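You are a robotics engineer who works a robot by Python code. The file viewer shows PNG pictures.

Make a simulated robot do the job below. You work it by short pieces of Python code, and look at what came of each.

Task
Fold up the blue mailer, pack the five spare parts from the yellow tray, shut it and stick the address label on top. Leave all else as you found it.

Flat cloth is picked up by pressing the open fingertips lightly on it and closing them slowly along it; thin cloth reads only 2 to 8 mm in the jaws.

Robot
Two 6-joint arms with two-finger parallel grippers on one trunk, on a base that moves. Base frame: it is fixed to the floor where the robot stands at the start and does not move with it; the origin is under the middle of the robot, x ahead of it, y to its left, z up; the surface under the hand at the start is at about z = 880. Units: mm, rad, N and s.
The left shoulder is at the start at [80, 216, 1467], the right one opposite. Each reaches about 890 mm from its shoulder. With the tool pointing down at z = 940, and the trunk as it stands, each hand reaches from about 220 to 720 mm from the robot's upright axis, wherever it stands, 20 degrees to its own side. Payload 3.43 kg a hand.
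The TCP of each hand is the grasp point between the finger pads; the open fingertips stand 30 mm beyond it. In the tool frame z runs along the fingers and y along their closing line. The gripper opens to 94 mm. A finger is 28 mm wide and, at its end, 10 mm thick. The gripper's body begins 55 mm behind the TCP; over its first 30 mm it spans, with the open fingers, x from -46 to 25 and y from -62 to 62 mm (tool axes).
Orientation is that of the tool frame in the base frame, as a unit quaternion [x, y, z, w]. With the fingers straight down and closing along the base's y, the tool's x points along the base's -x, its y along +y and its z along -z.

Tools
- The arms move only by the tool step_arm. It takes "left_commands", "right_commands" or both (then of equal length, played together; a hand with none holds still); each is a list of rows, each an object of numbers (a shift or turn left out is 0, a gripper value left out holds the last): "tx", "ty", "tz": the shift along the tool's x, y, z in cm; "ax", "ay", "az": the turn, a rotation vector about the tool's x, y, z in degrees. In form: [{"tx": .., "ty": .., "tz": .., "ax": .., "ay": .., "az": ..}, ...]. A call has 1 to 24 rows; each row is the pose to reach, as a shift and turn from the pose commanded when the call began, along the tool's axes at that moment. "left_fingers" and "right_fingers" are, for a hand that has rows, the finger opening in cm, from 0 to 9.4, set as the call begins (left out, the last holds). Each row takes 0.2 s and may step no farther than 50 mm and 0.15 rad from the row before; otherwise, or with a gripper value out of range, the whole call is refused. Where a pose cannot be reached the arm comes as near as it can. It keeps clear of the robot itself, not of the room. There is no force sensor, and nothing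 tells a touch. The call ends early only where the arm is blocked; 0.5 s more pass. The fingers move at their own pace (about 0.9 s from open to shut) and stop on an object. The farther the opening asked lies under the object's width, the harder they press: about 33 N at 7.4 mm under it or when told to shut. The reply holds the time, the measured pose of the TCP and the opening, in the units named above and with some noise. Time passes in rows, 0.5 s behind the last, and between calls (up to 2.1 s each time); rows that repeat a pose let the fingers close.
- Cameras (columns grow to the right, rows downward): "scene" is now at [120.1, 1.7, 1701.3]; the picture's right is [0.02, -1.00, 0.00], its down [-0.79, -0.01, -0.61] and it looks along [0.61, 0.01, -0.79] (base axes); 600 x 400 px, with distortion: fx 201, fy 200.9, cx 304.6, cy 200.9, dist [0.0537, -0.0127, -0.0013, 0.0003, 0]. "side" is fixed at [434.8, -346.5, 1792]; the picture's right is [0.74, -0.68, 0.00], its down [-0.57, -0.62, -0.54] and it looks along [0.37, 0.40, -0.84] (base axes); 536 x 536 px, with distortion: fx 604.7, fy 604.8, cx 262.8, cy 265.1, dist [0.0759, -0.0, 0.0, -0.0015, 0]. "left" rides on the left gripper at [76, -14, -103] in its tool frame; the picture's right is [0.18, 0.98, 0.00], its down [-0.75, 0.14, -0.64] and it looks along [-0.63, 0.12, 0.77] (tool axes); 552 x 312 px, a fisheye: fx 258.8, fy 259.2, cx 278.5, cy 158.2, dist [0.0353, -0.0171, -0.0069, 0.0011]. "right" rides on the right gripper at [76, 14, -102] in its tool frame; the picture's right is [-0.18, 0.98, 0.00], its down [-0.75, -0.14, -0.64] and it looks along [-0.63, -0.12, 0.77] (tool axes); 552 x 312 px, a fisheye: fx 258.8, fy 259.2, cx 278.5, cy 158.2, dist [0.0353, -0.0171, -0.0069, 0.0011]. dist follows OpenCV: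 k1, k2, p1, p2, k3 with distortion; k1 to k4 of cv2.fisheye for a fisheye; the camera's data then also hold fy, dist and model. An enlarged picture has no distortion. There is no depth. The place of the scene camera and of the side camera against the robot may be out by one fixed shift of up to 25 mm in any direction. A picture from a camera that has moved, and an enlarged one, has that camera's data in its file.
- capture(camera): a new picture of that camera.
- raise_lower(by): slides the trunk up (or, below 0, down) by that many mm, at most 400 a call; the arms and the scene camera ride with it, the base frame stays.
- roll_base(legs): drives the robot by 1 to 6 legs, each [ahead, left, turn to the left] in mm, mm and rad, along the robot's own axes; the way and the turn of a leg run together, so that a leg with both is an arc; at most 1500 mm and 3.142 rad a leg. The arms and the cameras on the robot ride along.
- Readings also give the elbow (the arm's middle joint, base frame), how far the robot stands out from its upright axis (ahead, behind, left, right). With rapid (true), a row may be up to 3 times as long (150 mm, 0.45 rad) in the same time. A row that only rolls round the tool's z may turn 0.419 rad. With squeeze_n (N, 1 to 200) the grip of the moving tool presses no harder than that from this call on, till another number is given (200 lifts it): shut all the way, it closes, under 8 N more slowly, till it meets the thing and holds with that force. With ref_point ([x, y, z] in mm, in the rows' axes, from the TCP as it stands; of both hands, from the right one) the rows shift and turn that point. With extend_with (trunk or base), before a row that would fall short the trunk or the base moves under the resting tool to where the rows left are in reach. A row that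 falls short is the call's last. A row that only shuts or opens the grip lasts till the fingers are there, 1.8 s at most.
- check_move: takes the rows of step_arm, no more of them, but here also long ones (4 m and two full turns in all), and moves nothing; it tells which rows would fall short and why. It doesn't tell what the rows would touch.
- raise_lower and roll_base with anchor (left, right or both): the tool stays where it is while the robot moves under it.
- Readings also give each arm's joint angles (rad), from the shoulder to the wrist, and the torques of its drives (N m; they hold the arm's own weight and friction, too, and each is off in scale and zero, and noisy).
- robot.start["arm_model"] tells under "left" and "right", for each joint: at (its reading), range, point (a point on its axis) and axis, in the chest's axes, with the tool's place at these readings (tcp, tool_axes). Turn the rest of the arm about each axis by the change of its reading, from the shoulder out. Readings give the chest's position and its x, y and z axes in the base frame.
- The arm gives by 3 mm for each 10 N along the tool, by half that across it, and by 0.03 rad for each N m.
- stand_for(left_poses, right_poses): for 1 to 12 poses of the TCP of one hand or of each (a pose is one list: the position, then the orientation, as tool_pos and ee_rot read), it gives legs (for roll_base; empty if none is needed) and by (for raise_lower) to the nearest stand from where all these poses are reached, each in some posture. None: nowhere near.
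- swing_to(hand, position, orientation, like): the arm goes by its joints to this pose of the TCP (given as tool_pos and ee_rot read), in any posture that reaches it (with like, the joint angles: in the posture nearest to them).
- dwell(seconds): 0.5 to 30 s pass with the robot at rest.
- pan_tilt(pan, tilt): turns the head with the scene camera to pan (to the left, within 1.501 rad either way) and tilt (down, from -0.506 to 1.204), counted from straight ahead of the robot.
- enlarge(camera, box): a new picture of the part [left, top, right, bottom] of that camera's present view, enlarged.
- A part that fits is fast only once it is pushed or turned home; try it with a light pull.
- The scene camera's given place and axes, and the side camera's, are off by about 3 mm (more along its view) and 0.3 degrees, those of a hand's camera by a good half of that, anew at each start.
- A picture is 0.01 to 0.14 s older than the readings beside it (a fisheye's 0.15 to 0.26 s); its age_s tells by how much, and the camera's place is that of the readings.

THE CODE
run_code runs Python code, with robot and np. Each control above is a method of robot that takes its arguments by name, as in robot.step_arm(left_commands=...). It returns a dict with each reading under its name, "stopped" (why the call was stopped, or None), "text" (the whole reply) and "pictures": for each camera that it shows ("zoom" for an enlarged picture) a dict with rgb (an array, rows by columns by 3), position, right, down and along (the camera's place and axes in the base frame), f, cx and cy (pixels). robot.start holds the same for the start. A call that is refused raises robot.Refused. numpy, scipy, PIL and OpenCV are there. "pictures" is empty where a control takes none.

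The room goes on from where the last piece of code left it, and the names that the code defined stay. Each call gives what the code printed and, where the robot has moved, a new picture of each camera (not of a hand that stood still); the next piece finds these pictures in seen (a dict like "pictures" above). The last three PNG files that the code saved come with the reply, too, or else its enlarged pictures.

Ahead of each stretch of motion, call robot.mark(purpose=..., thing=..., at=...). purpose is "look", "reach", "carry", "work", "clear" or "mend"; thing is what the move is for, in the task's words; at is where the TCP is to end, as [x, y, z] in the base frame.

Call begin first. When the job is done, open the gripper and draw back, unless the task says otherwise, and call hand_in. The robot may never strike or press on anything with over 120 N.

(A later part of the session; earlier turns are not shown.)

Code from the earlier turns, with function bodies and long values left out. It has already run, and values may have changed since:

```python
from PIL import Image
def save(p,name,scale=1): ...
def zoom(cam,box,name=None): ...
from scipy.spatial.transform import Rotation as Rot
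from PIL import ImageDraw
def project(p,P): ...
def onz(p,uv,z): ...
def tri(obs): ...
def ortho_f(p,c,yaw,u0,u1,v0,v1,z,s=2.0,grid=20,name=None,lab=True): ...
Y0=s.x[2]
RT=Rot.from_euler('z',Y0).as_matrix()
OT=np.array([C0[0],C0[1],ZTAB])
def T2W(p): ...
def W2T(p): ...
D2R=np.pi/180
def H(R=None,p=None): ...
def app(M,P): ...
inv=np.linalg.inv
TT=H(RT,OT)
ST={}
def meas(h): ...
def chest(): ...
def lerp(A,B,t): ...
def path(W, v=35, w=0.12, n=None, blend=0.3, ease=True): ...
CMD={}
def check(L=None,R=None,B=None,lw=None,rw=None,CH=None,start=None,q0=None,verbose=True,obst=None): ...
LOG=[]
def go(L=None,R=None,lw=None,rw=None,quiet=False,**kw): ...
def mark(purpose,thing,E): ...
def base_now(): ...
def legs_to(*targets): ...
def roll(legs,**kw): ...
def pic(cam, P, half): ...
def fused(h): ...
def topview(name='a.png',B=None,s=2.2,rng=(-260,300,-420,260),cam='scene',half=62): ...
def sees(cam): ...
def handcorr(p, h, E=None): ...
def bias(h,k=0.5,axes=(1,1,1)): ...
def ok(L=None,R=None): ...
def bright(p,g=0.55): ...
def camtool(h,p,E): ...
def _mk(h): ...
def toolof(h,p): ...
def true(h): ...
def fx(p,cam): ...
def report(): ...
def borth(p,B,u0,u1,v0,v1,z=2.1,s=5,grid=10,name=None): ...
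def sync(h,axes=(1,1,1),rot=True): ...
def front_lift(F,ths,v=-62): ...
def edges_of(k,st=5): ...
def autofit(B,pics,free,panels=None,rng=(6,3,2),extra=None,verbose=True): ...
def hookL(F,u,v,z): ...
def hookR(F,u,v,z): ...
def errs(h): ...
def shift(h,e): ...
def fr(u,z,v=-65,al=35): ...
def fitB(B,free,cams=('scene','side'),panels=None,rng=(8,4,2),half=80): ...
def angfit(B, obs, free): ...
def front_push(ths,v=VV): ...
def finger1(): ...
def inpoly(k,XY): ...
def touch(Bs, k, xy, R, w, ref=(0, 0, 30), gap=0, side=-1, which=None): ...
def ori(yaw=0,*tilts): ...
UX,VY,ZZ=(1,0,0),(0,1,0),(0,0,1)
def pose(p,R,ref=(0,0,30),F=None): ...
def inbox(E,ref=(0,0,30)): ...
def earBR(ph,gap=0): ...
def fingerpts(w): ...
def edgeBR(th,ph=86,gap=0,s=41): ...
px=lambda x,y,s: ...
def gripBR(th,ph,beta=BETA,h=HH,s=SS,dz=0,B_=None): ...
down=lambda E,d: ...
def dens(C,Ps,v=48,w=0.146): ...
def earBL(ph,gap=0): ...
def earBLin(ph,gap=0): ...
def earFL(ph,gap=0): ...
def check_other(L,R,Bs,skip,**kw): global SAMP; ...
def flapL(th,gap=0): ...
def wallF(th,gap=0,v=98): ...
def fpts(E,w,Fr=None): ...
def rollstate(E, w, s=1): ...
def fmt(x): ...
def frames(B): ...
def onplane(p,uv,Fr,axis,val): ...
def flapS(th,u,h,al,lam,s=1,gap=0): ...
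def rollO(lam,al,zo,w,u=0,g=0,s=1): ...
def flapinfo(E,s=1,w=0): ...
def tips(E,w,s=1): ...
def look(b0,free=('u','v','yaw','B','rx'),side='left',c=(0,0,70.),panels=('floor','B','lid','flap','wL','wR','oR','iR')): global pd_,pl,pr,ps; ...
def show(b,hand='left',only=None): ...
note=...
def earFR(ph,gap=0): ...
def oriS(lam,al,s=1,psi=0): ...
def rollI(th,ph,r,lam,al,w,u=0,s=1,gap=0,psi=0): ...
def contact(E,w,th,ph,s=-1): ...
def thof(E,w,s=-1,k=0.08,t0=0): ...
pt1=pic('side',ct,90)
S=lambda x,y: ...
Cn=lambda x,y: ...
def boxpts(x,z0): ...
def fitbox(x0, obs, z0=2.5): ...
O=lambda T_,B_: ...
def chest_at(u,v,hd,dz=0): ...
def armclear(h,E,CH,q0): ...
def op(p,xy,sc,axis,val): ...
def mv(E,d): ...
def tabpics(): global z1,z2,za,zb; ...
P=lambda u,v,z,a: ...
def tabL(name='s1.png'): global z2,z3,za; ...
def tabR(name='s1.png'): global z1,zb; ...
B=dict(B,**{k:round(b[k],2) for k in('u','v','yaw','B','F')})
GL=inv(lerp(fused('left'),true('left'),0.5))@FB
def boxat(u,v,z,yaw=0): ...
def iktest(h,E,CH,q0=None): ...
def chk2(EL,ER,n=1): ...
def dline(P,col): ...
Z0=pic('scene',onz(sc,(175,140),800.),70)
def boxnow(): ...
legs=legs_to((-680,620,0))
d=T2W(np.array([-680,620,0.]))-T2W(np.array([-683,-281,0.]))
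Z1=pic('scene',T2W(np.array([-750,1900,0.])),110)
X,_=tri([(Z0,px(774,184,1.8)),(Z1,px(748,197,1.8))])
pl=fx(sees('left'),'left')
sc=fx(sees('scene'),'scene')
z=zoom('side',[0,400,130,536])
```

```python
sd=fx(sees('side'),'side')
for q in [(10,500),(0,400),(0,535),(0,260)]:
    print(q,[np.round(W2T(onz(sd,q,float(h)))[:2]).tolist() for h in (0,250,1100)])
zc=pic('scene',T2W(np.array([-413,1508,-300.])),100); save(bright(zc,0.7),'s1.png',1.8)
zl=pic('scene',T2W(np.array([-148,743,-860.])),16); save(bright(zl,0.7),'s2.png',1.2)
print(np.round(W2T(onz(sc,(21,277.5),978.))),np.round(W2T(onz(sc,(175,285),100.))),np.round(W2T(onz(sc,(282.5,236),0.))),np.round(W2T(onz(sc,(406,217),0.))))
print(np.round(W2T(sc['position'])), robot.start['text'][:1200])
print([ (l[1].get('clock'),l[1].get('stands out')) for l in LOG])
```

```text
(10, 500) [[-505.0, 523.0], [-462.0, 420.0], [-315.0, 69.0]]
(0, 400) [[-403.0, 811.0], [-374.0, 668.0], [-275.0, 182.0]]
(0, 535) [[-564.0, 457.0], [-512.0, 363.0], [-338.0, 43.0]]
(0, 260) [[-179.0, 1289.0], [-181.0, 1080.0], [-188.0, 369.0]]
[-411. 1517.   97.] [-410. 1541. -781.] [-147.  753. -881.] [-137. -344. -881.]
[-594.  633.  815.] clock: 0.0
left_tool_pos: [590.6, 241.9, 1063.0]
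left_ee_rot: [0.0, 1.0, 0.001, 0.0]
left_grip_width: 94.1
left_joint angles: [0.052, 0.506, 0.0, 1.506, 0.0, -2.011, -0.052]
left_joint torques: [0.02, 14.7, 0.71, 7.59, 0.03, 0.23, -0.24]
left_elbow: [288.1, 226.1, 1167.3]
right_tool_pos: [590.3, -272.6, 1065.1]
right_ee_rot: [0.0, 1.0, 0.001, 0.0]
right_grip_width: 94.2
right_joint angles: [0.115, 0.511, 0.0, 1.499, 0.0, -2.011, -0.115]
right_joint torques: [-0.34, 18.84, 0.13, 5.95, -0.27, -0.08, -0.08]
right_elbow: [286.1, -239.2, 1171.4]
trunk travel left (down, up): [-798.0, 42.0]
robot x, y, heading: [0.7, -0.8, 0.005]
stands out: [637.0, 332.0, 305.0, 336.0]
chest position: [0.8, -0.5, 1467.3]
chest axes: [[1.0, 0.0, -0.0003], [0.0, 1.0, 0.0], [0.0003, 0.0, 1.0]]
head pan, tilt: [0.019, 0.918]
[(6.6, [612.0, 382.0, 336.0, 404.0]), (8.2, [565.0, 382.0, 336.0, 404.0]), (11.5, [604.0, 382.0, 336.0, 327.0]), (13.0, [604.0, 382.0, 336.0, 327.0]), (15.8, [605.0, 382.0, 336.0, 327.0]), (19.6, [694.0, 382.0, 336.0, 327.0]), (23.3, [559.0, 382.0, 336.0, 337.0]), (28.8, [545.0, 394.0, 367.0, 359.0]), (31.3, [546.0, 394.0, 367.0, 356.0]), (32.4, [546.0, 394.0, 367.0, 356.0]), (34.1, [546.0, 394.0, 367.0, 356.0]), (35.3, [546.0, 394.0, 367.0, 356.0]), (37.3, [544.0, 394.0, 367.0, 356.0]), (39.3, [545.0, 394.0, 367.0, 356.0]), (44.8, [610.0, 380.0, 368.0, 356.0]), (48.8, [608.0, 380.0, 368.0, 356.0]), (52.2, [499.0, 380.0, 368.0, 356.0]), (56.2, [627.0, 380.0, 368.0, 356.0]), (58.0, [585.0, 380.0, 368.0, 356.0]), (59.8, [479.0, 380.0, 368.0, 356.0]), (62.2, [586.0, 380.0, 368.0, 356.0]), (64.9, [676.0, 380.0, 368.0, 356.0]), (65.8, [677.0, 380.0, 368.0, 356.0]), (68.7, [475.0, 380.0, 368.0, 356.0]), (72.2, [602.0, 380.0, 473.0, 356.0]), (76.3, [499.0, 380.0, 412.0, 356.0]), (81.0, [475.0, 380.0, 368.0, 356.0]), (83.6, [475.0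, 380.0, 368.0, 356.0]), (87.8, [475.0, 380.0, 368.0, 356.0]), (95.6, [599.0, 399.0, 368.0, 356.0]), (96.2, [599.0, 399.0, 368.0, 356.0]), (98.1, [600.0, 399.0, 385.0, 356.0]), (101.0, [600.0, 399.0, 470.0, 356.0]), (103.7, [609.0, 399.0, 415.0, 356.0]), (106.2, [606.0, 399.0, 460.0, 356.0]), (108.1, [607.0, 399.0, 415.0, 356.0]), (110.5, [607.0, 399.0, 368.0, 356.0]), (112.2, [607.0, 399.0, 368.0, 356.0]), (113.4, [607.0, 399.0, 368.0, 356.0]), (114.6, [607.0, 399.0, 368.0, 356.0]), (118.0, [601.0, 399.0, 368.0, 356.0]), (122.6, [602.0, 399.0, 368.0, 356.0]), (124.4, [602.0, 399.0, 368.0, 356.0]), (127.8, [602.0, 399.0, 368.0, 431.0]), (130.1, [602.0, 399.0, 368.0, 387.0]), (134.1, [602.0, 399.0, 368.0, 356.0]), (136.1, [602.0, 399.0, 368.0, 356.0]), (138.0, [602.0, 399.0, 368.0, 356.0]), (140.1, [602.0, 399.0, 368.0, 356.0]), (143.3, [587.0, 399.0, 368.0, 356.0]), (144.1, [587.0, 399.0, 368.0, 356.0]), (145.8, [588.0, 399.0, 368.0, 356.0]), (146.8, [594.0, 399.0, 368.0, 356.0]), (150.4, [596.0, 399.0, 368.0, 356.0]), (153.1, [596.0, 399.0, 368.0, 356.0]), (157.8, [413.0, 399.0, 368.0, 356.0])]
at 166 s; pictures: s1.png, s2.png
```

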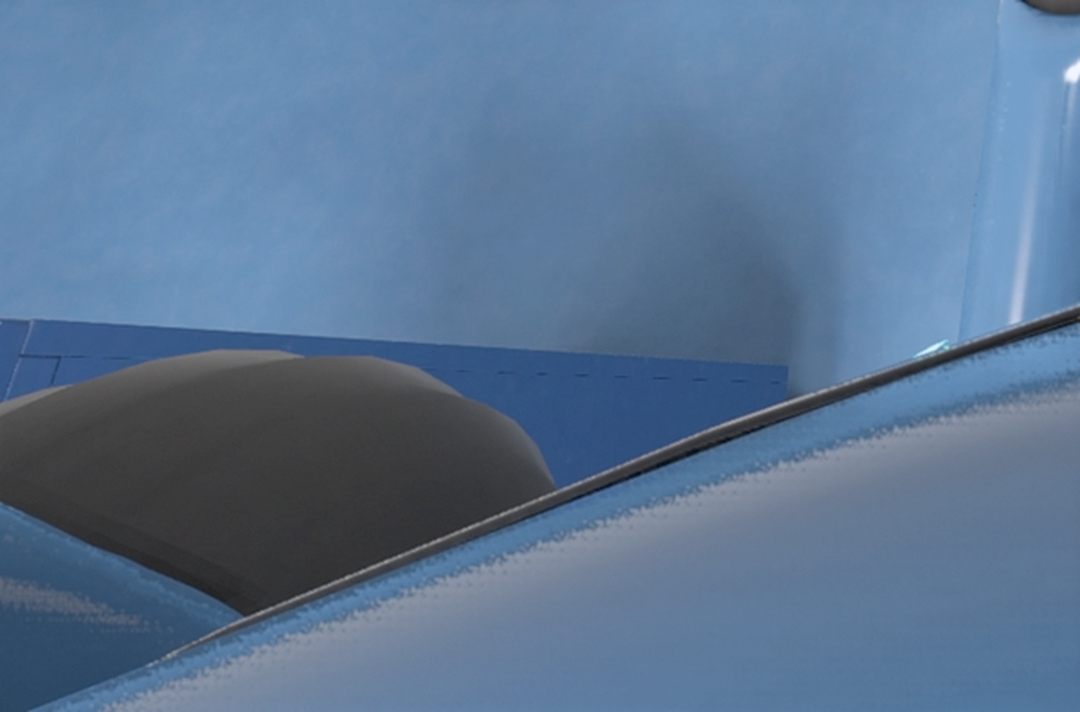

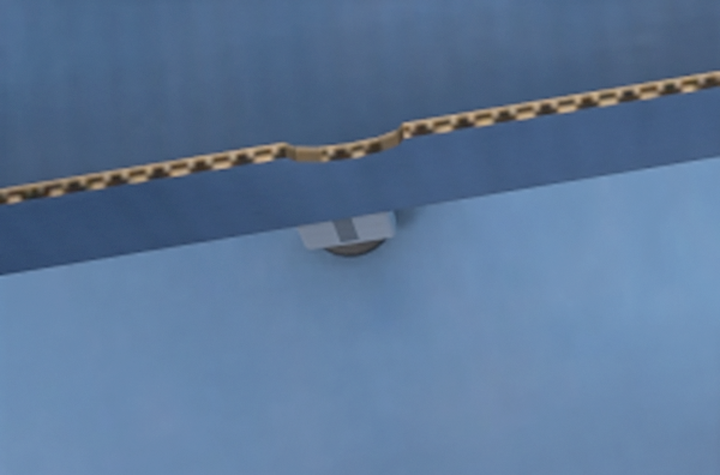

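```python
def baseT():
    c=chest(); X=inv(TT)@c; return np.round([X[0,3],X[1,3],np.arctan2(X[1,0],X[0,0])/D2R],1)
print(baseT())
legs=legs_to((-580,1126,0)); print(legs)
d=T2W(np.array([-580,1140,0.]))-T2W(np.r_[baseT()[:2],0.])
robot.mark(purpose='carry',thing='mailer',at=[float(x) for x in np.round(CMD['left'][:3,3]+d)])
roll(legs); print(baseT(),ST['stands out'])
sd=fx(sees('side'),'side'); sc=fx(sees('scene'),'scene')
z=zoom('side',[0,250,180,536]); save(bright(z,0.7),'s2.png',1.5)
```

```text
[-684.2  644.8    0.1]
[[101.6, 482.0, 0.0009]]
None base [136.4, 1028.9, -0.077] [-583.458 1127.3    586.3  ]
left tip [-196.7 1288.8   43.8] err [-0.8 -3.1  0.7] rot err [ 0.03 -0.25  0.7 ] w 13.1 tq [-0.42, 3.24, 0.75, 7.91, -0.08, 0.64, -0.24]
right tip [-202.5  943.6  138. ] err [ 0.9 -0.4  3.8] rot err [-0.57  0.39  0.65] w 55.8 tq [0.15, 3.1, -0.13, 6.02, -0.14, 0.53, 0.0]
[-583.5 1127.3   -0. ] [413.0, 380.0, 360.0, 355.0]
at 169 s; pictures: scene, right, left, side, s2.png
```

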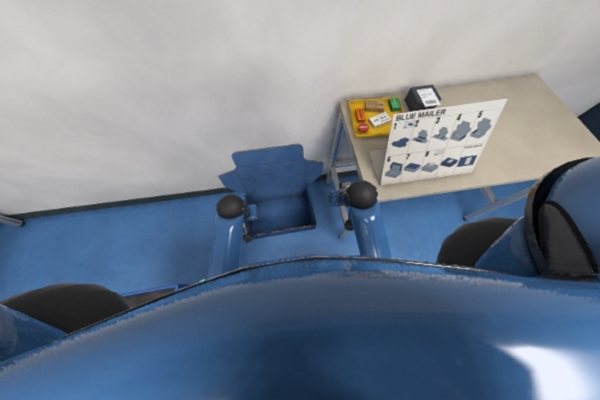

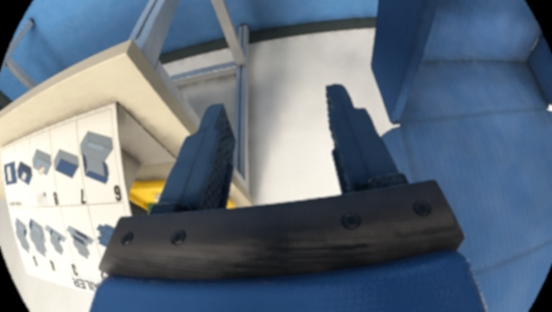

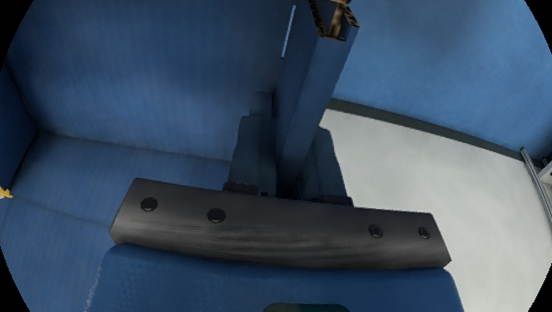

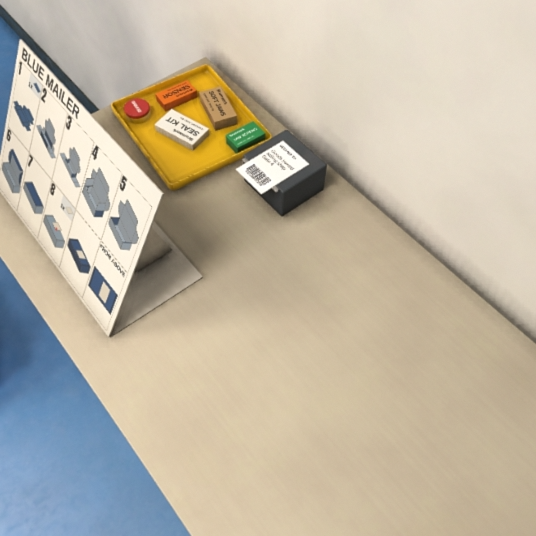

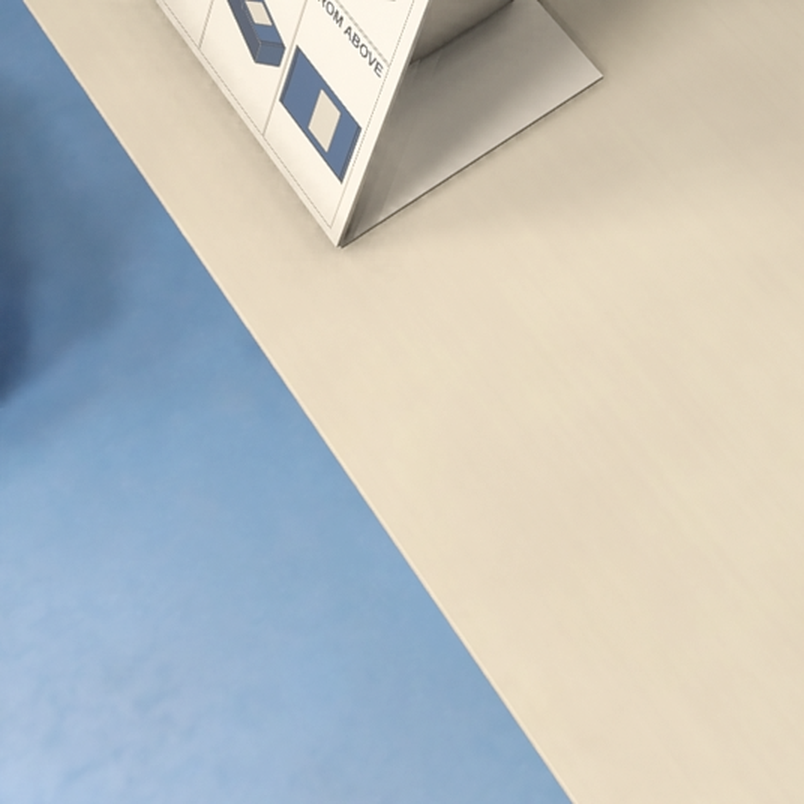

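```python
pr=fx(sees('right'),'right')
print('corner',np.round(W2T(onz(pr,(131,41),880.8))),'card corner',np.round(W2T(onz(sc,(381,184),881.))),np.round(W2T(onz(sc,(396,115),880.8+264))),'foot',np.round(W2T(onz(sc,(339,236),0.))),np.round(W2T(onz(pr,(243,28),0.))))
legs=legs_to((-78,1160,0)); print(legs)
```

```text
corner [-199.  791.    0.] card corner [-105.  703.    0.] [ 34. 700. 264.] foot [-119.  760. -881.] [ 407.  739. -881.]
[[503.5, 32.5, 0.0029]]
at 169 s; pictures: none, as the robot has not moved
```

```python
d=T2W(np.array([-78,1160,0.]))-T2W(np.r_[baseT()[:2],0.])
robot.mark(purpose='carry',thing='mailer',at=[float(x) for x in np.round(CMD['left'][:3,3]+d)])
r=roll(legs); print(baseT(),ST['stands out'],TXT[:200])
sc=fx(sees('scene'),'scene')
pt3=pic('scene',T2W(np.array([280,610,20.])),55); save(pt3,'s1.png',2)
```

```text
None base [644.7, 1024.6, -0.069] [ -76.926 1163.209  586.1  ]
left tip [ 309.7 1323.6   42. ] err [-1.  -3.8 -0.8] rot err [-0.01 -0.25  0.58] w 13.1 tq [-0.1, 2.76, 0.61, 8.2, 0.0, 0.73, -0.16]
right tip [304.7 978.6 137.5] err [ 1.2 -1.   3. ] rot err [-0.52  0.4   0.78] w 55.8 tq [-0.11, 2.6, -0.16, 6.43, -0.24, 0.5, -0.07]
[ -76.9 1163.2    0. ] [413.0, 403.0, 362.0, 348.0] clock: 173.3
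left_tool_pos: [1033.0, 1157.2, 952.3]
left_ee_rot: [0.027, 0.994, -0.004, 0.104]
left_grip_width: 13.1
left_joint angles: [-0.209, -0.246, 0.0, 2.079, -0.045, -1.632, 0.222]
left_joint t
at 173 s; pictures: scene, right, left, side, s1.png
```

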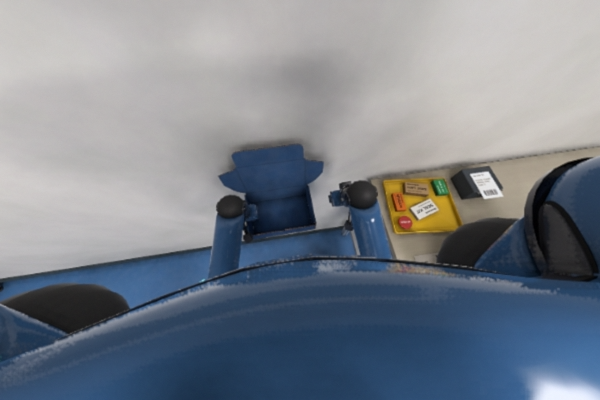

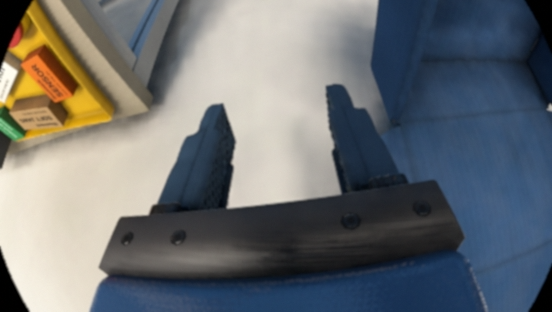

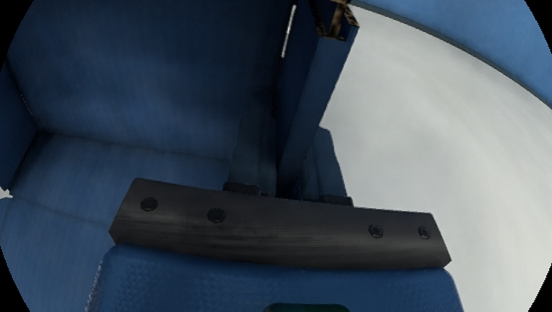

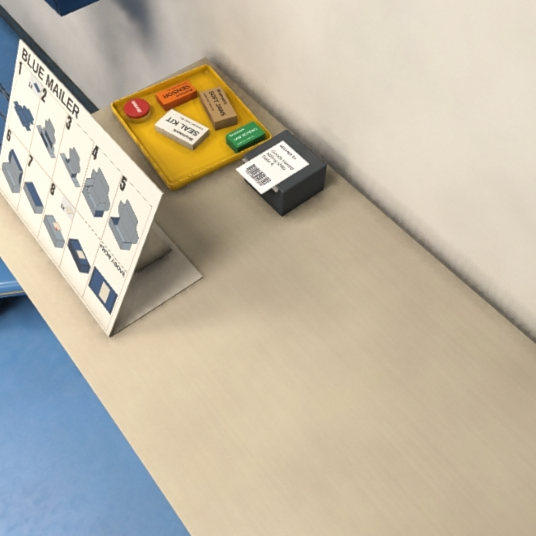

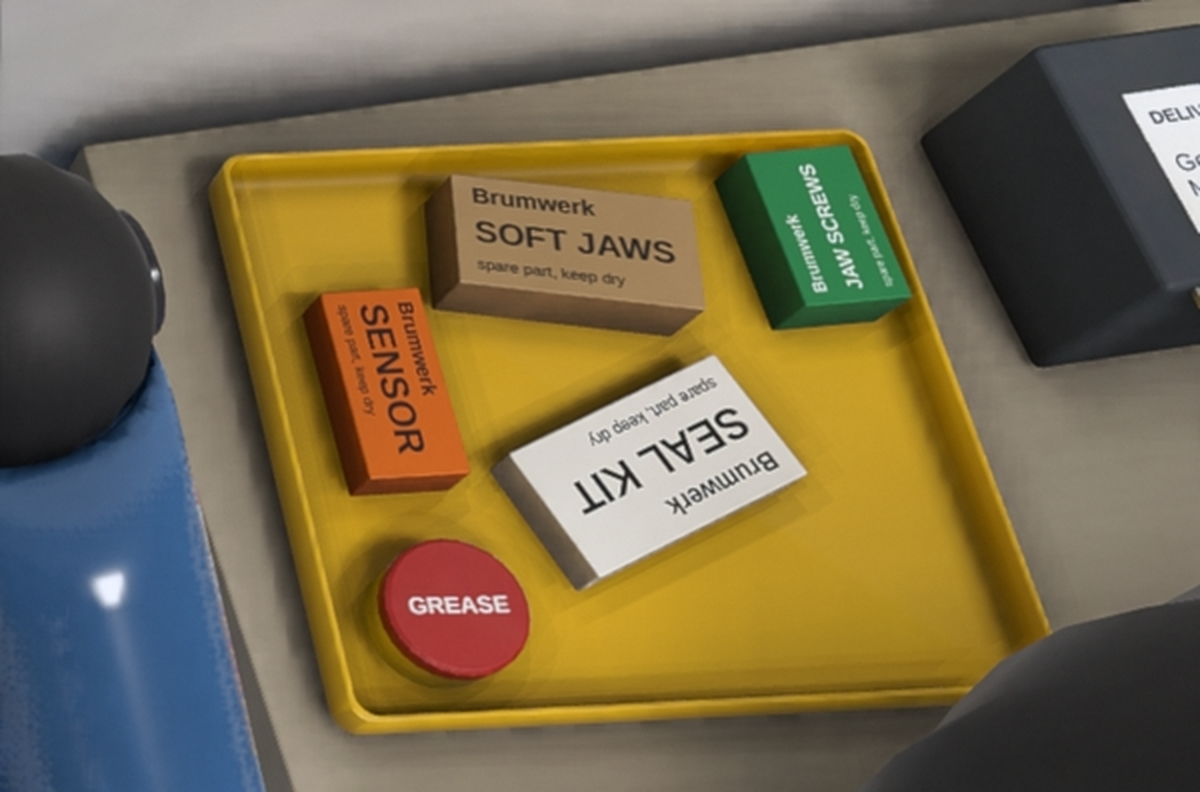

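```python
S=lambda x,y:px(x,y,2)
PR={'SOFT':[((459,423),(454,283)),((589,386),(452,174)),((684,553),(692,201)),((551,596),(703,311)),((556,645),(672,336))],
'SCREW':[((615,673),(804,305)),((779,589),(745,153)),((852,658),(848,145)),((686,745),(910,298)),((619,718),(773,330))],
'SENS':[((201,430),(368,480)),((391,350),(320,293)),((444,411),(417,288)),((252,495),(468,473)),((259,532),(448,488))],
'SEAL':[((194,613),(596,579)),((297,520),(510,454)),((518,637),(714,355)),((417,733),(807,474))],
'GREASE':[((90,513),(457,608))],
'tray':[((505,261),(229,157)),((889,668),(852,133))]}
for k,v in PR.items():
    print(k)
    for a,b_ in v:
        X,res=tri([(pt1,S(*a)),(pt3,S(*b_))]); print('  ',np.round(W2T(X),1),res)
ortho_f(pt3,OT[:2],Y0,160,420,440,780,OT[2]+27,s=3.2,grid=20,name='s1.png');
```

```text
SOFT
   [333.9 662.4  31.1] [0. 0.]
   [380.9 647.1  33. ] [0.1 0.1]
   [354.5 555.8  34.2] [0.6 0.6]
   [307.2 569.6  32.2] [0.3 0.3]
   [307.1 569.3   9.1] [0.4 0.4]
SCREW
   [304.  527.6  30.5] [0.1 0.1]
   [372.7 523.8  31.3] [0.5 0.5]
   [370.3 480.9  32.3] [0.2 0.2]
   [301.2 484.7  31.3] [0.7 0.7]
   [303.7 527.3   8.8] [0.3 0.3]
SENS
   [260.2 721.8  26.8] [0.9 0.9]
   [339.4 714.5  26.8] [0. 0.]
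   [335.7 675.3  26.9] [0. 0.]
   [256.8 682.6  26.4] [0.3 0.3]
   [257.  682.4   9. ] [0.1 0.1]
SEAL
   [209.1 648.1  23.9] [0.5 0.5]
   [262.5 662.9  25.3] [0.5 0.5]
   [290.8 567.3  24.6] [0.2 0.2]
   [237.2 551.7  24.7] [0.2 0.2]
GREASE
   [204.7 707.5  29.6] [0.7 0.7]
tray
   [404.2 731.   25.2] [1.5 1.5]
   [378.7 472.4  27.9] [1.4 1.4]
at 173 s; pictures: s1.png
```

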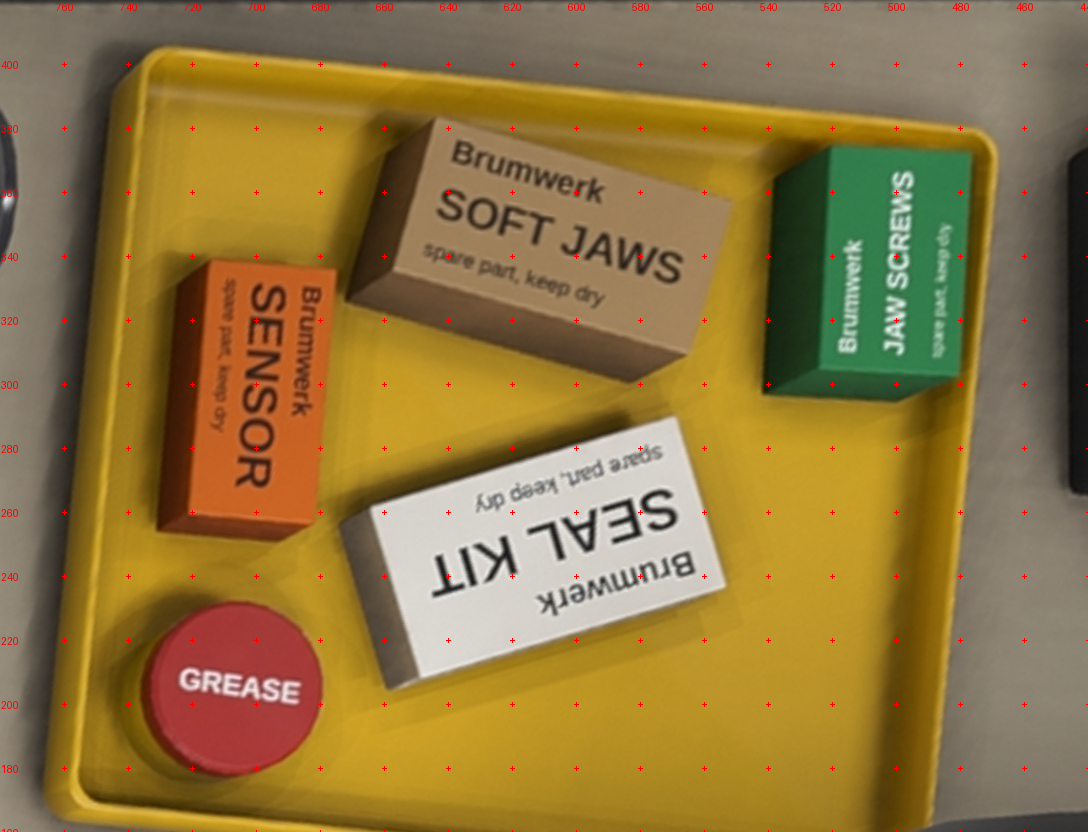

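```python
for h in ('left','right'): print(h,errs(h).mean(0))
PT={'jaw screws':dict(u=337.2,v=504.3,yaw=-3.2,L=69.5,W=42.7,top=31.3,h=22),'soft jaws':dict(u=344.1,v=608.7,yaw=74.1-180,L=95.8,W=49.4,top=32.6,h=24),
 'sensor':dict(u=298,v=698.6,yaw=-5.3,L=79.4,W=39.4,top=26.7,h=18),'seal kit':dict(u=249.9,v=607.5,yaw=106.4-180,L=100,W=55.6,top=24.6,h=16),'grease':dict(u=204.7,v=707.5,yaw=-5,L=54,W=54,top=29.6,h=21)}
def tp(u,v,z,yaw,al=0,F=None): return pose([u,v,z],Rot.from_euler('z',yaw,degrees=True).as_matrix()@ori(0,(VY,-al)),F=TT if F is None else F)
FBOX=boxat(292,1022,-70)
EL=FBOX@inv(GL); p=PT['jaw screws']
ER=tp(p['u'],p['v']+7,62,p['yaw'],14)
R=path([CMD['right'],tp(300,760,105,-3,20),ER],v=42,blend=0.4); L=path([CMD['left'],EL],n=len(R))
BLs=[]
for E in L:
    X=inv(TT)@E@GL; BLs.append(dict(B,u=X[0,3],v=X[1,3],dz=X[2,3],yaw=0,pv=0))
print(len(R),ok(L,R)); check(L,R,BLs,rw=60)
```

```text
left [-1.403 -3.718 -0.528]
right [ 1.315 -1.647  3.39 ]
13 True
n=13 left -dq -0.06@1; left body-box 19.15@12 tL; left body-z 26.99@12; left fing-box 0.1@12 oL; left jointmargin 0.38@0 j5; left tip-z -53.94@12; left wall 93.37@0; right -dq -0.19@1; right body-box 94.48@1 wR; right card 37.51@12; right fing-box 78.65@0 oR; right jointmargin 0.16@0 j3; right tip-z 58.61@12; right wall 70.52@12
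at 173 s; pictures: scene, side
```

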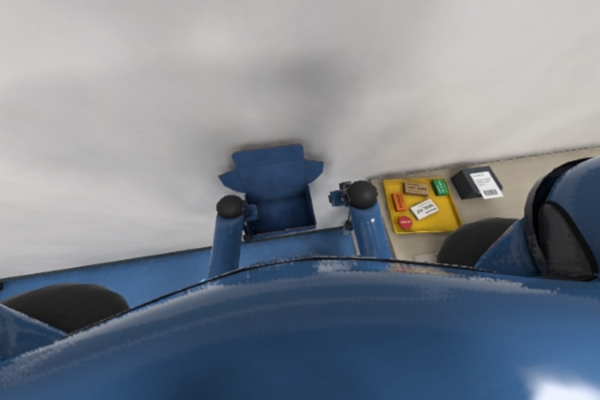

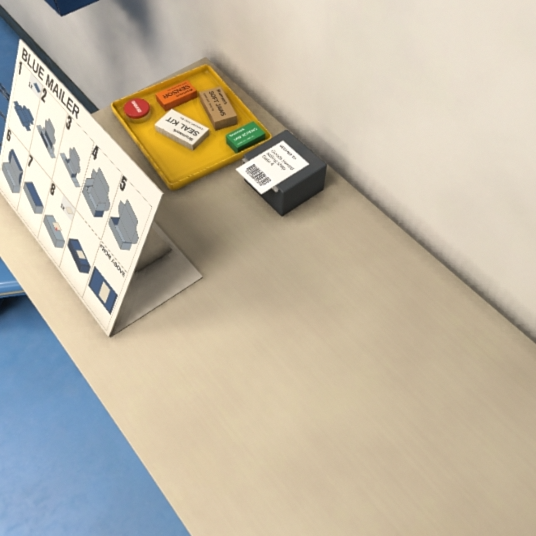

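```python
def resync(h,k=1.0):
    Ms=[meas(h),fused(h),true(h)]; C=CMD[h]
    a=np.mean([Rot.from_matrix(M[:3,:3]@C[:3,:3].T).as_rotvec() for M in Ms],0); d=np.mean([M[:3,3]-C[:3,3] for M in Ms],0)
    CMD[h]=H(Rot.from_rotvec(k*a).as_matrix()@C[:3,:3],C[:3,3]+k*d); print(h,'resync',np.round(d@RT,1),np.round(a@RT/D2R,2))
resync('left',0.9); resync('right',0.9)
R=path([CMD['right'],tp(300,760,105,-3,20),ER],v=42,blend=0.4); L=path([CMD['left'],EL],n=len(R))
mark('reach','jaw screws',R[-1])
go(L,R,rw=60)
pr=fx(sees('right'),'right')
def partpts(p,z=None):
    return np.array([T2W(q) for q in boxpts([p['u'],p['v'],p['yaw'],p['L'],p['W'],p['h']],p['top']-p['h'])])
def drawparts(pc,name,scale=2,parts=None,extra=None,g=0.8):
    I=Image.fromarray(bright(pc,g)).resize((int(pc['rgb'].shape[1]*scale),int(pc['rgb'].shape[0]*scale)),Image.LANCZOS); D=ImageDraw.Draw(I)
    def dots(Q,col):
        Q=np.array(Q); Q=Q[(Q-np.array(pc['position']))@np.array(pc['along'])>5]
        if len(Q):
            for x,y in (project(pc,Q)+0.5)*scale-0.5: D.ellipse([x-1,y-1,x+1,y+1],fill=col)
    for k,p in (parts or PT).items():
        if k=='grease':
            dots([T2W(np.array([p['u']+27*np.cos(t),p['v']+27*np.sin(t),p['top']])) for t in np.linspace(0,6.28,50)],'cyan'); continue
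        Q=partpts(p)[:4]; dots([a+(b_-a)*t for a,b_ in zip(Q,np.roll(Q,-1,0)) for t in np.linspace(0,1,14)],'cyan')
    if extra is not None: dots(extra,'red')
    I.save(name)
drawparts(pr,'s1.png',2.2)
```

```text
left resync [-1.4 -4.1 -0.6] [-0.04 -0.27  0.64]
right resync [ 1.3 -1.9  3.3] [-0.53  0.36  0.69]
left tip [ 296.  1143.3  -50.5] err [ 0.5 -1.3  0.6] rot err [-0.18  0.04 -0.02] w 13.1 tq [0.91, 6.61, 0.85, 8.26, -0.02, 0.58, -0.29]
right tip [340.2 509.2  64.2] err [ 3.  -2.1  2.2] rot err [-0.14 -0.07  0.13] w 59.8 tq [-0.24, 18.34, -0.1, 6.06, 0.06, 0.15, 0.0]
at 177 s; pictures: scene, right, left, side, s1.png
```

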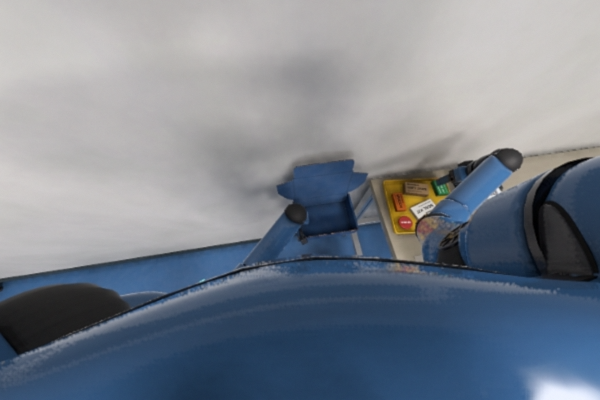

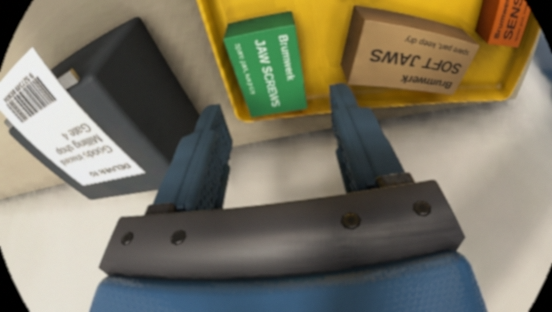

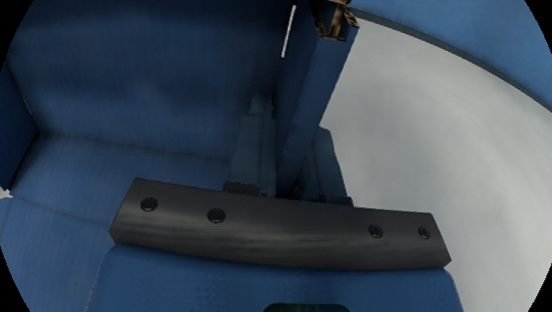

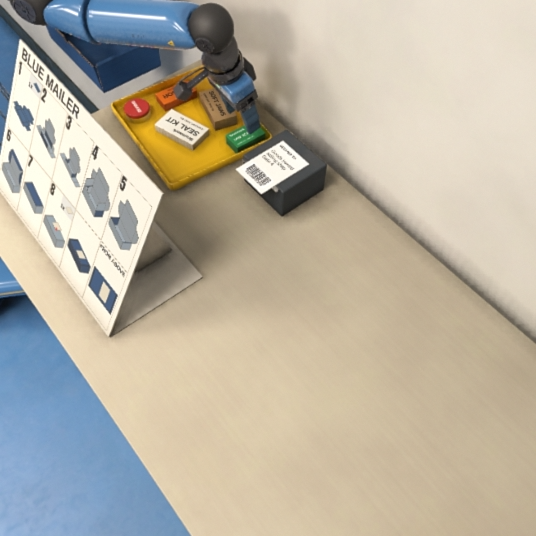

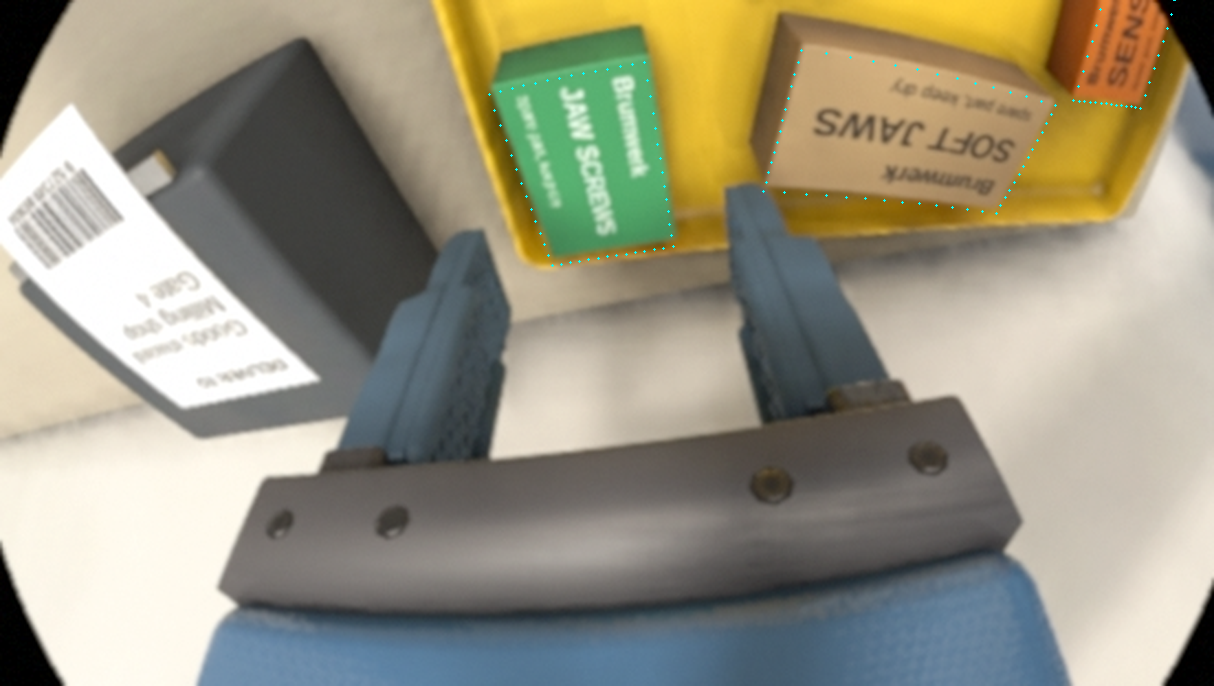

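```python
p=PT['jaw screws']
zr=pic('right',T2W(np.array([p['u'],p['v']-5,p['top']])),62); save(bright(zr,0.9),'s1.png',1.8)
zs=pic('side',T2W(np.array([p['u'],p['v']-10,45.])),45); save(bright(zs,0.8),'s2.png',1.8)
```

```text
at 177 s; pictures: s1.png, s2.png
```

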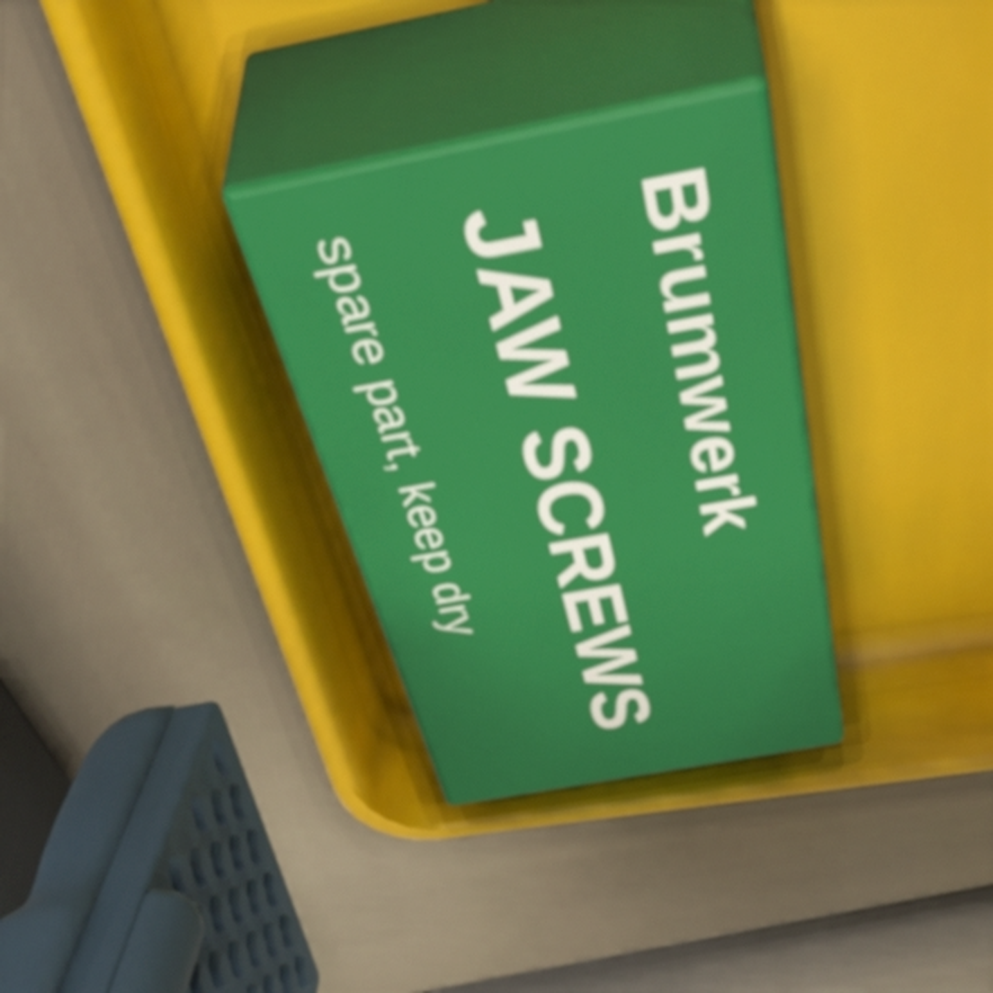

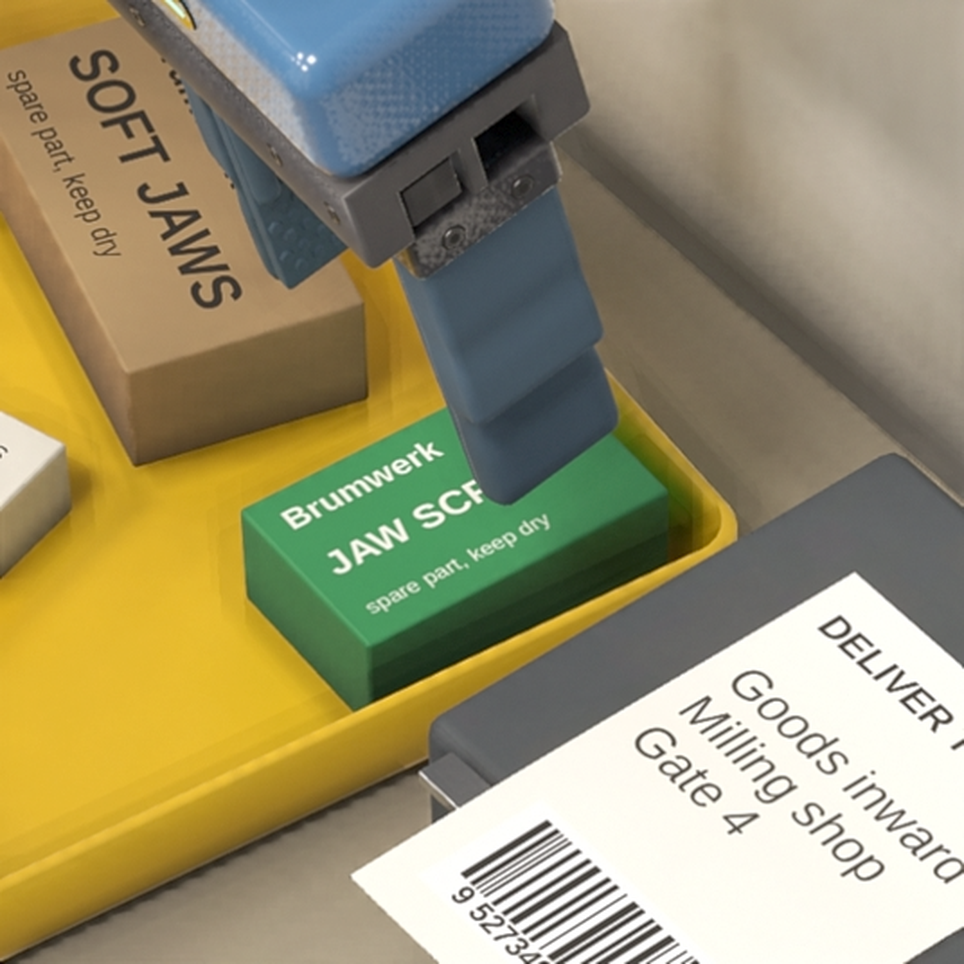

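```python
Q=lambda x,y:px(x,y,1.8)
for nm,a,b_ in [('front-right',(225,193),(371,645)),('front-left',(764,80),(243,510)),('back-right',(449,804),(668,491)),('bottom fr',(247,54),(371,710)),('rim corner',(372,825),(735,528))]:
    X,res=tri([(zr,Q(*a)),(zs,Q(*b_))]); print(nm,np.round(W2T(X),1),res)
E=true('right'); print('finger corner model',np.round(W2T(app(E,np.array([14,31.5+5.5,30.]))),1),np.round(W2T(app(E,np.array([14,-31.5-5.5,30.]))),1))
for q in ([14,37,30.],[-14,37,30.],[14,-37,30.],[-14,-37,30.],[14,31.5,30]): print(q,np.round((project(zs,app(E,np.array(q)))+0.5)*1.8),np.round((project(zr,app(E,np.array(q)))+0.5)*1.8))
for zt in (27,29,31):
    c=[W2T(onz(zr,Q(*a),880.8+zt)) for a in [(225,193),(764,80),(843,740),(449,804)]]
    print(zt,np.round(c,1)[:,:2].tolist(),round(np.linalg.norm(c[0]-c[1]),1),round(np.linalg.norm(c[0]-c[3]),1))
    print('   rim inner',[np.round(W2T(onz(zr,Q(*a),880.8+zt-5))[:2],1).tolist() for a in [(160,225),(250,480),(335,735)]])
```

```text
front-right [302.1 485.7  28.8] [1.2 1.2]
front-left [304.3 529.   28.8] [1.1 1.1]
back-right [371.1 481.8  28.7] [1. 1.]
bottom fr [300.9 486.6  10.5] [2.1 2.1]
rim corner [378.  470.3  23. ] [1.5 1.5]
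finger corner model [328.7 546.9  60.7] [324.7 473.   60.9]
[14, 37, 30.0] [277. 281.] [1090.  561.]
[-14, 37, 30.0] [394. 196.] [1099.  869.]
[14, -37, 30.0] [500. 510.] [161. 723.]
[-14, -37, 30.0] [620. 422.] [270. 997.]
[14, 31.5, 30] [293. 298.] [1017.  574.]
27 [[301.6, 485.4], [303.9, 529.1], [373.8, 525.2], [371.3, 481.3]] 43.7 69.9
   rim inner [[305.0, 477.5], [330.1, 474.9], [362.6, 470.9]]
29 [[300.7, 486.0], [303.0, 529.1], [371.9, 525.3], [369.5, 481.9]] 43.1 68.9
   rim inner [[304.1, 478.2], [328.8, 475.6], [360.9, 471.7]]
31 [[299.8, 486.6], [302.0, 529.1], [370.0, 525.3], [367.6, 482.6]] 42.5 68.0
   rim inner [[303.2, 478.9], [327.5, 476.3], [359.2, 472.5]]
at 177 s; pictures: none, as the robot has not moved
```

```python
def corr(h): return np.mean([(W2T(true(h)[:3,3])-W2T(CMD[h][:3,3]))],0)
if 'corr0' not in globals(): pass
e=errs('right')[2]; print(e)
def cm(E,e): return H(None,-(RT@np.array(e)))@E
yw=-3.3
R=[tp(336.8,508.6,50,yw,14),tp(336.8,507.9,38,yw,14),tp(336.8,507.8,30,yw,14),tp(336.8,507.8,26.3,yw,14),tp(337,510.5,25.2,yw,14),tp(337.1,513.5,23.5,yw,14),tp(337.2,514.3,19.5,yw,14),tp(337.2,514.3,17.5,yw,14)]
R=[cm(E,e) for E in R]; R=[lerp(CMD['right'],R[0],0.5)]+R
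print(ok(None,R))
```

```text
[ 3.008 -2.037  2.178]
True
at 177 s; pictures: scene, side
```

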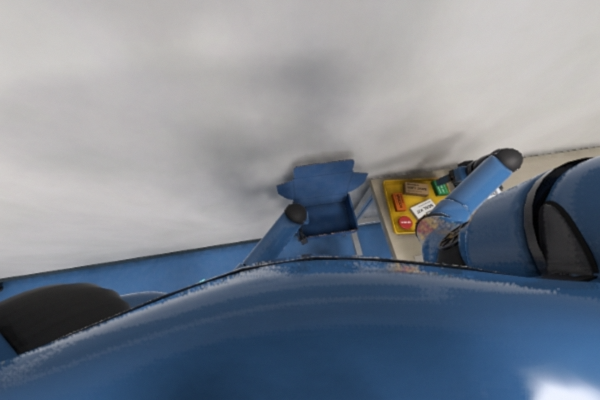

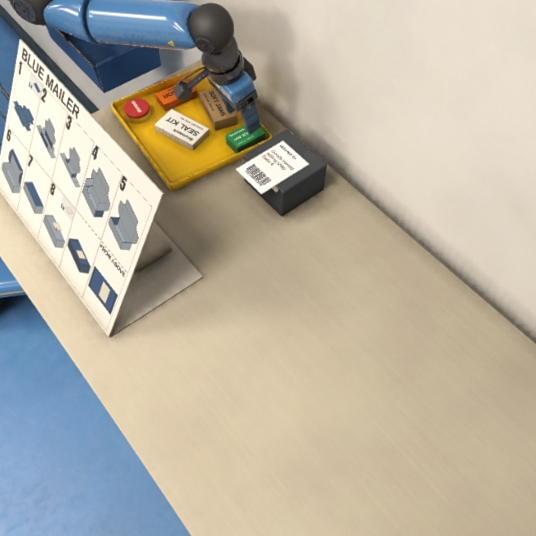

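```python
mark('reach','jaw screws',R[-1])
go(None,R[:3]+[cm(tp(336.8,507.8,35,yw,14),e)],rw=47)
zr=pic('right',T2W(np.array([p['u'],p['v']-5,p['top']])),70); save(bright(zr,0.9),'s1.png',1.8)
```

```text
left tip [ 296.1 1143.4  -50.5] err [ 0.6 -1.3  0.6] rot err [-0.19  0.04 -0.  ] w 13.1 tq [0.31, 6.63, 0.73, 8.07, -0.07, 0.67, -0.16]
right tip [335.5 508.7  32.9] err [ 1.7 -1.2  0.1] rot err [-0.13 -0.01  0.16] w 46.9 tq [-0.12, 17.58, 0.18, 6.35, 0.0, -0.04, -0.03]
at 178 s; pictures: scene, right, side, s1.png
```

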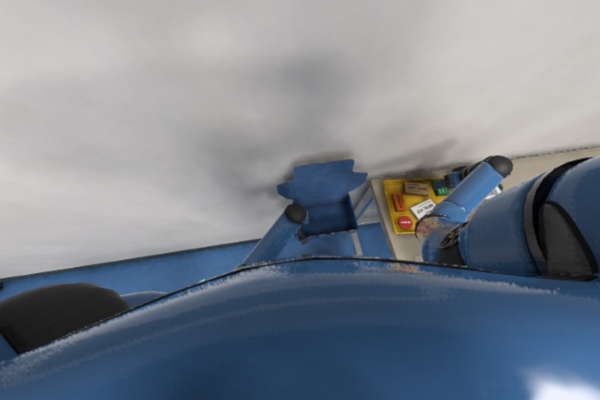

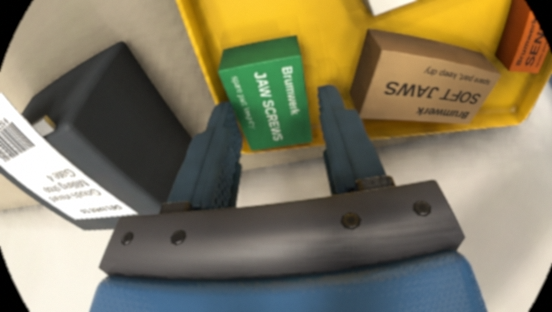

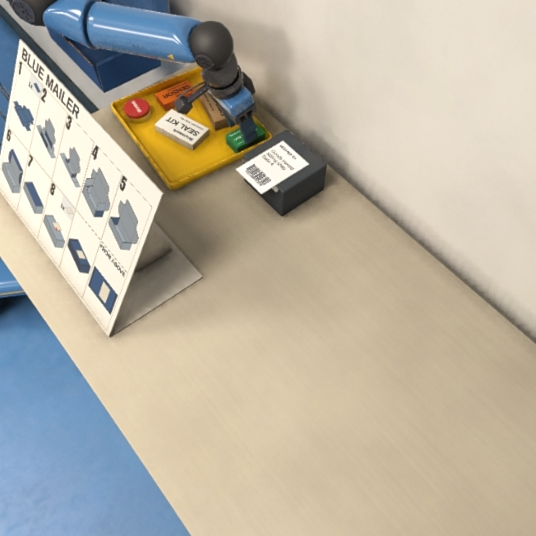

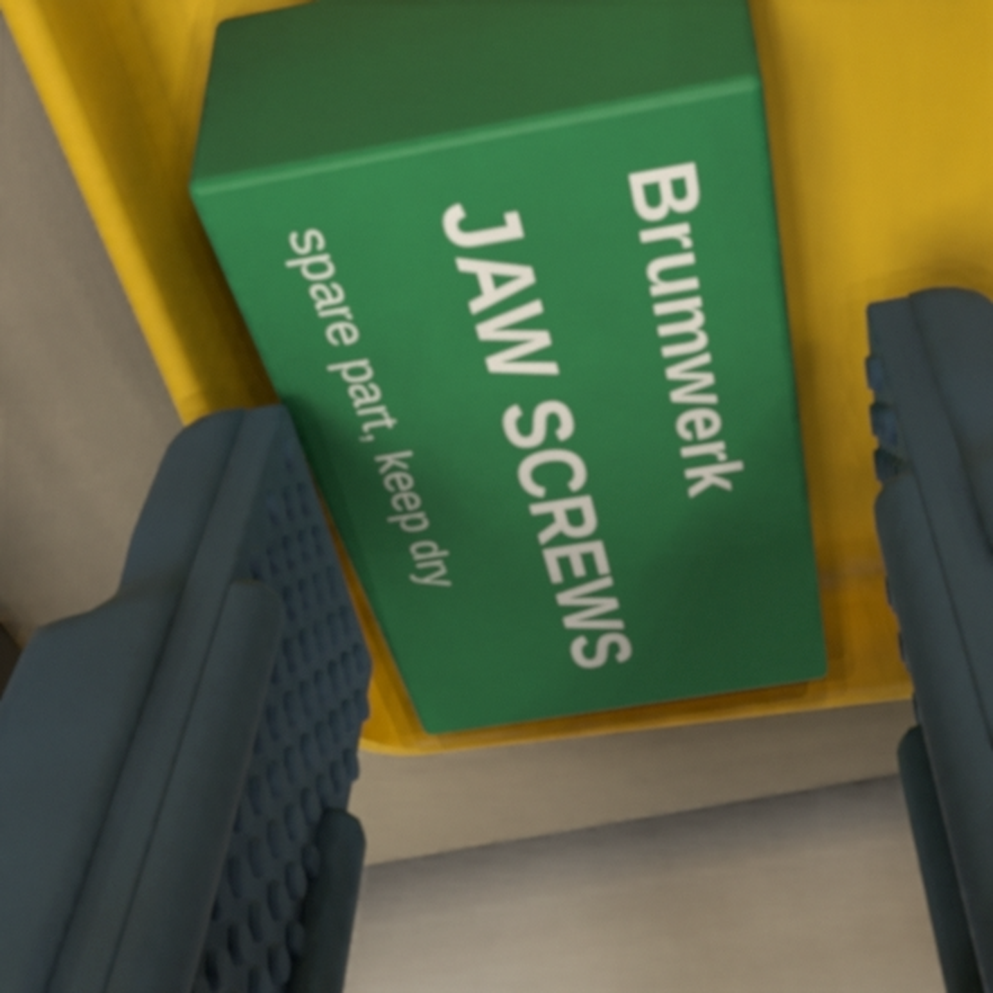

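```python
e=errs('right')[2]
R=[tp(336.2,507.3,32,yw,14),tp(336.4,507.2,28.5,yw,14),tp(336.6,507.3,26,yw,14),tp(337,510,25,yw,14),tp(337.1,513,23.3,yw,14),tp(337.2,514,19.5,yw,14),tp(337.2,514,17.5,yw,14)]
R=[cm(E,e) for E in R]
go(None,R,quiet=True)
go(None,[R[-1]],rw=0,squeeze_n=20)
pr=fx(sees('right'),'right'); save(bright(pr,0.85),'s1.png',2)
```

```text
left tip [ 294.7 1144.8  -49.3] err [-0.8  0.2  1.8] rot err [-0.41 -0.07 -0.03] w 13.1 tq [0.03, 7.24, 0.48, 8.21, -0.23, 0.65, -0.21]
right tip [338.  517.5  31.1] err [ 2.5  2.4 13.7] rot err [-0.55 -0.    0.08] w 22.4 tq [1.94, 9.76, -0.15, 0.48, -1.3, 0.82, -0.05]
at 186 s; pictures: scene, right, side, s1.png
```

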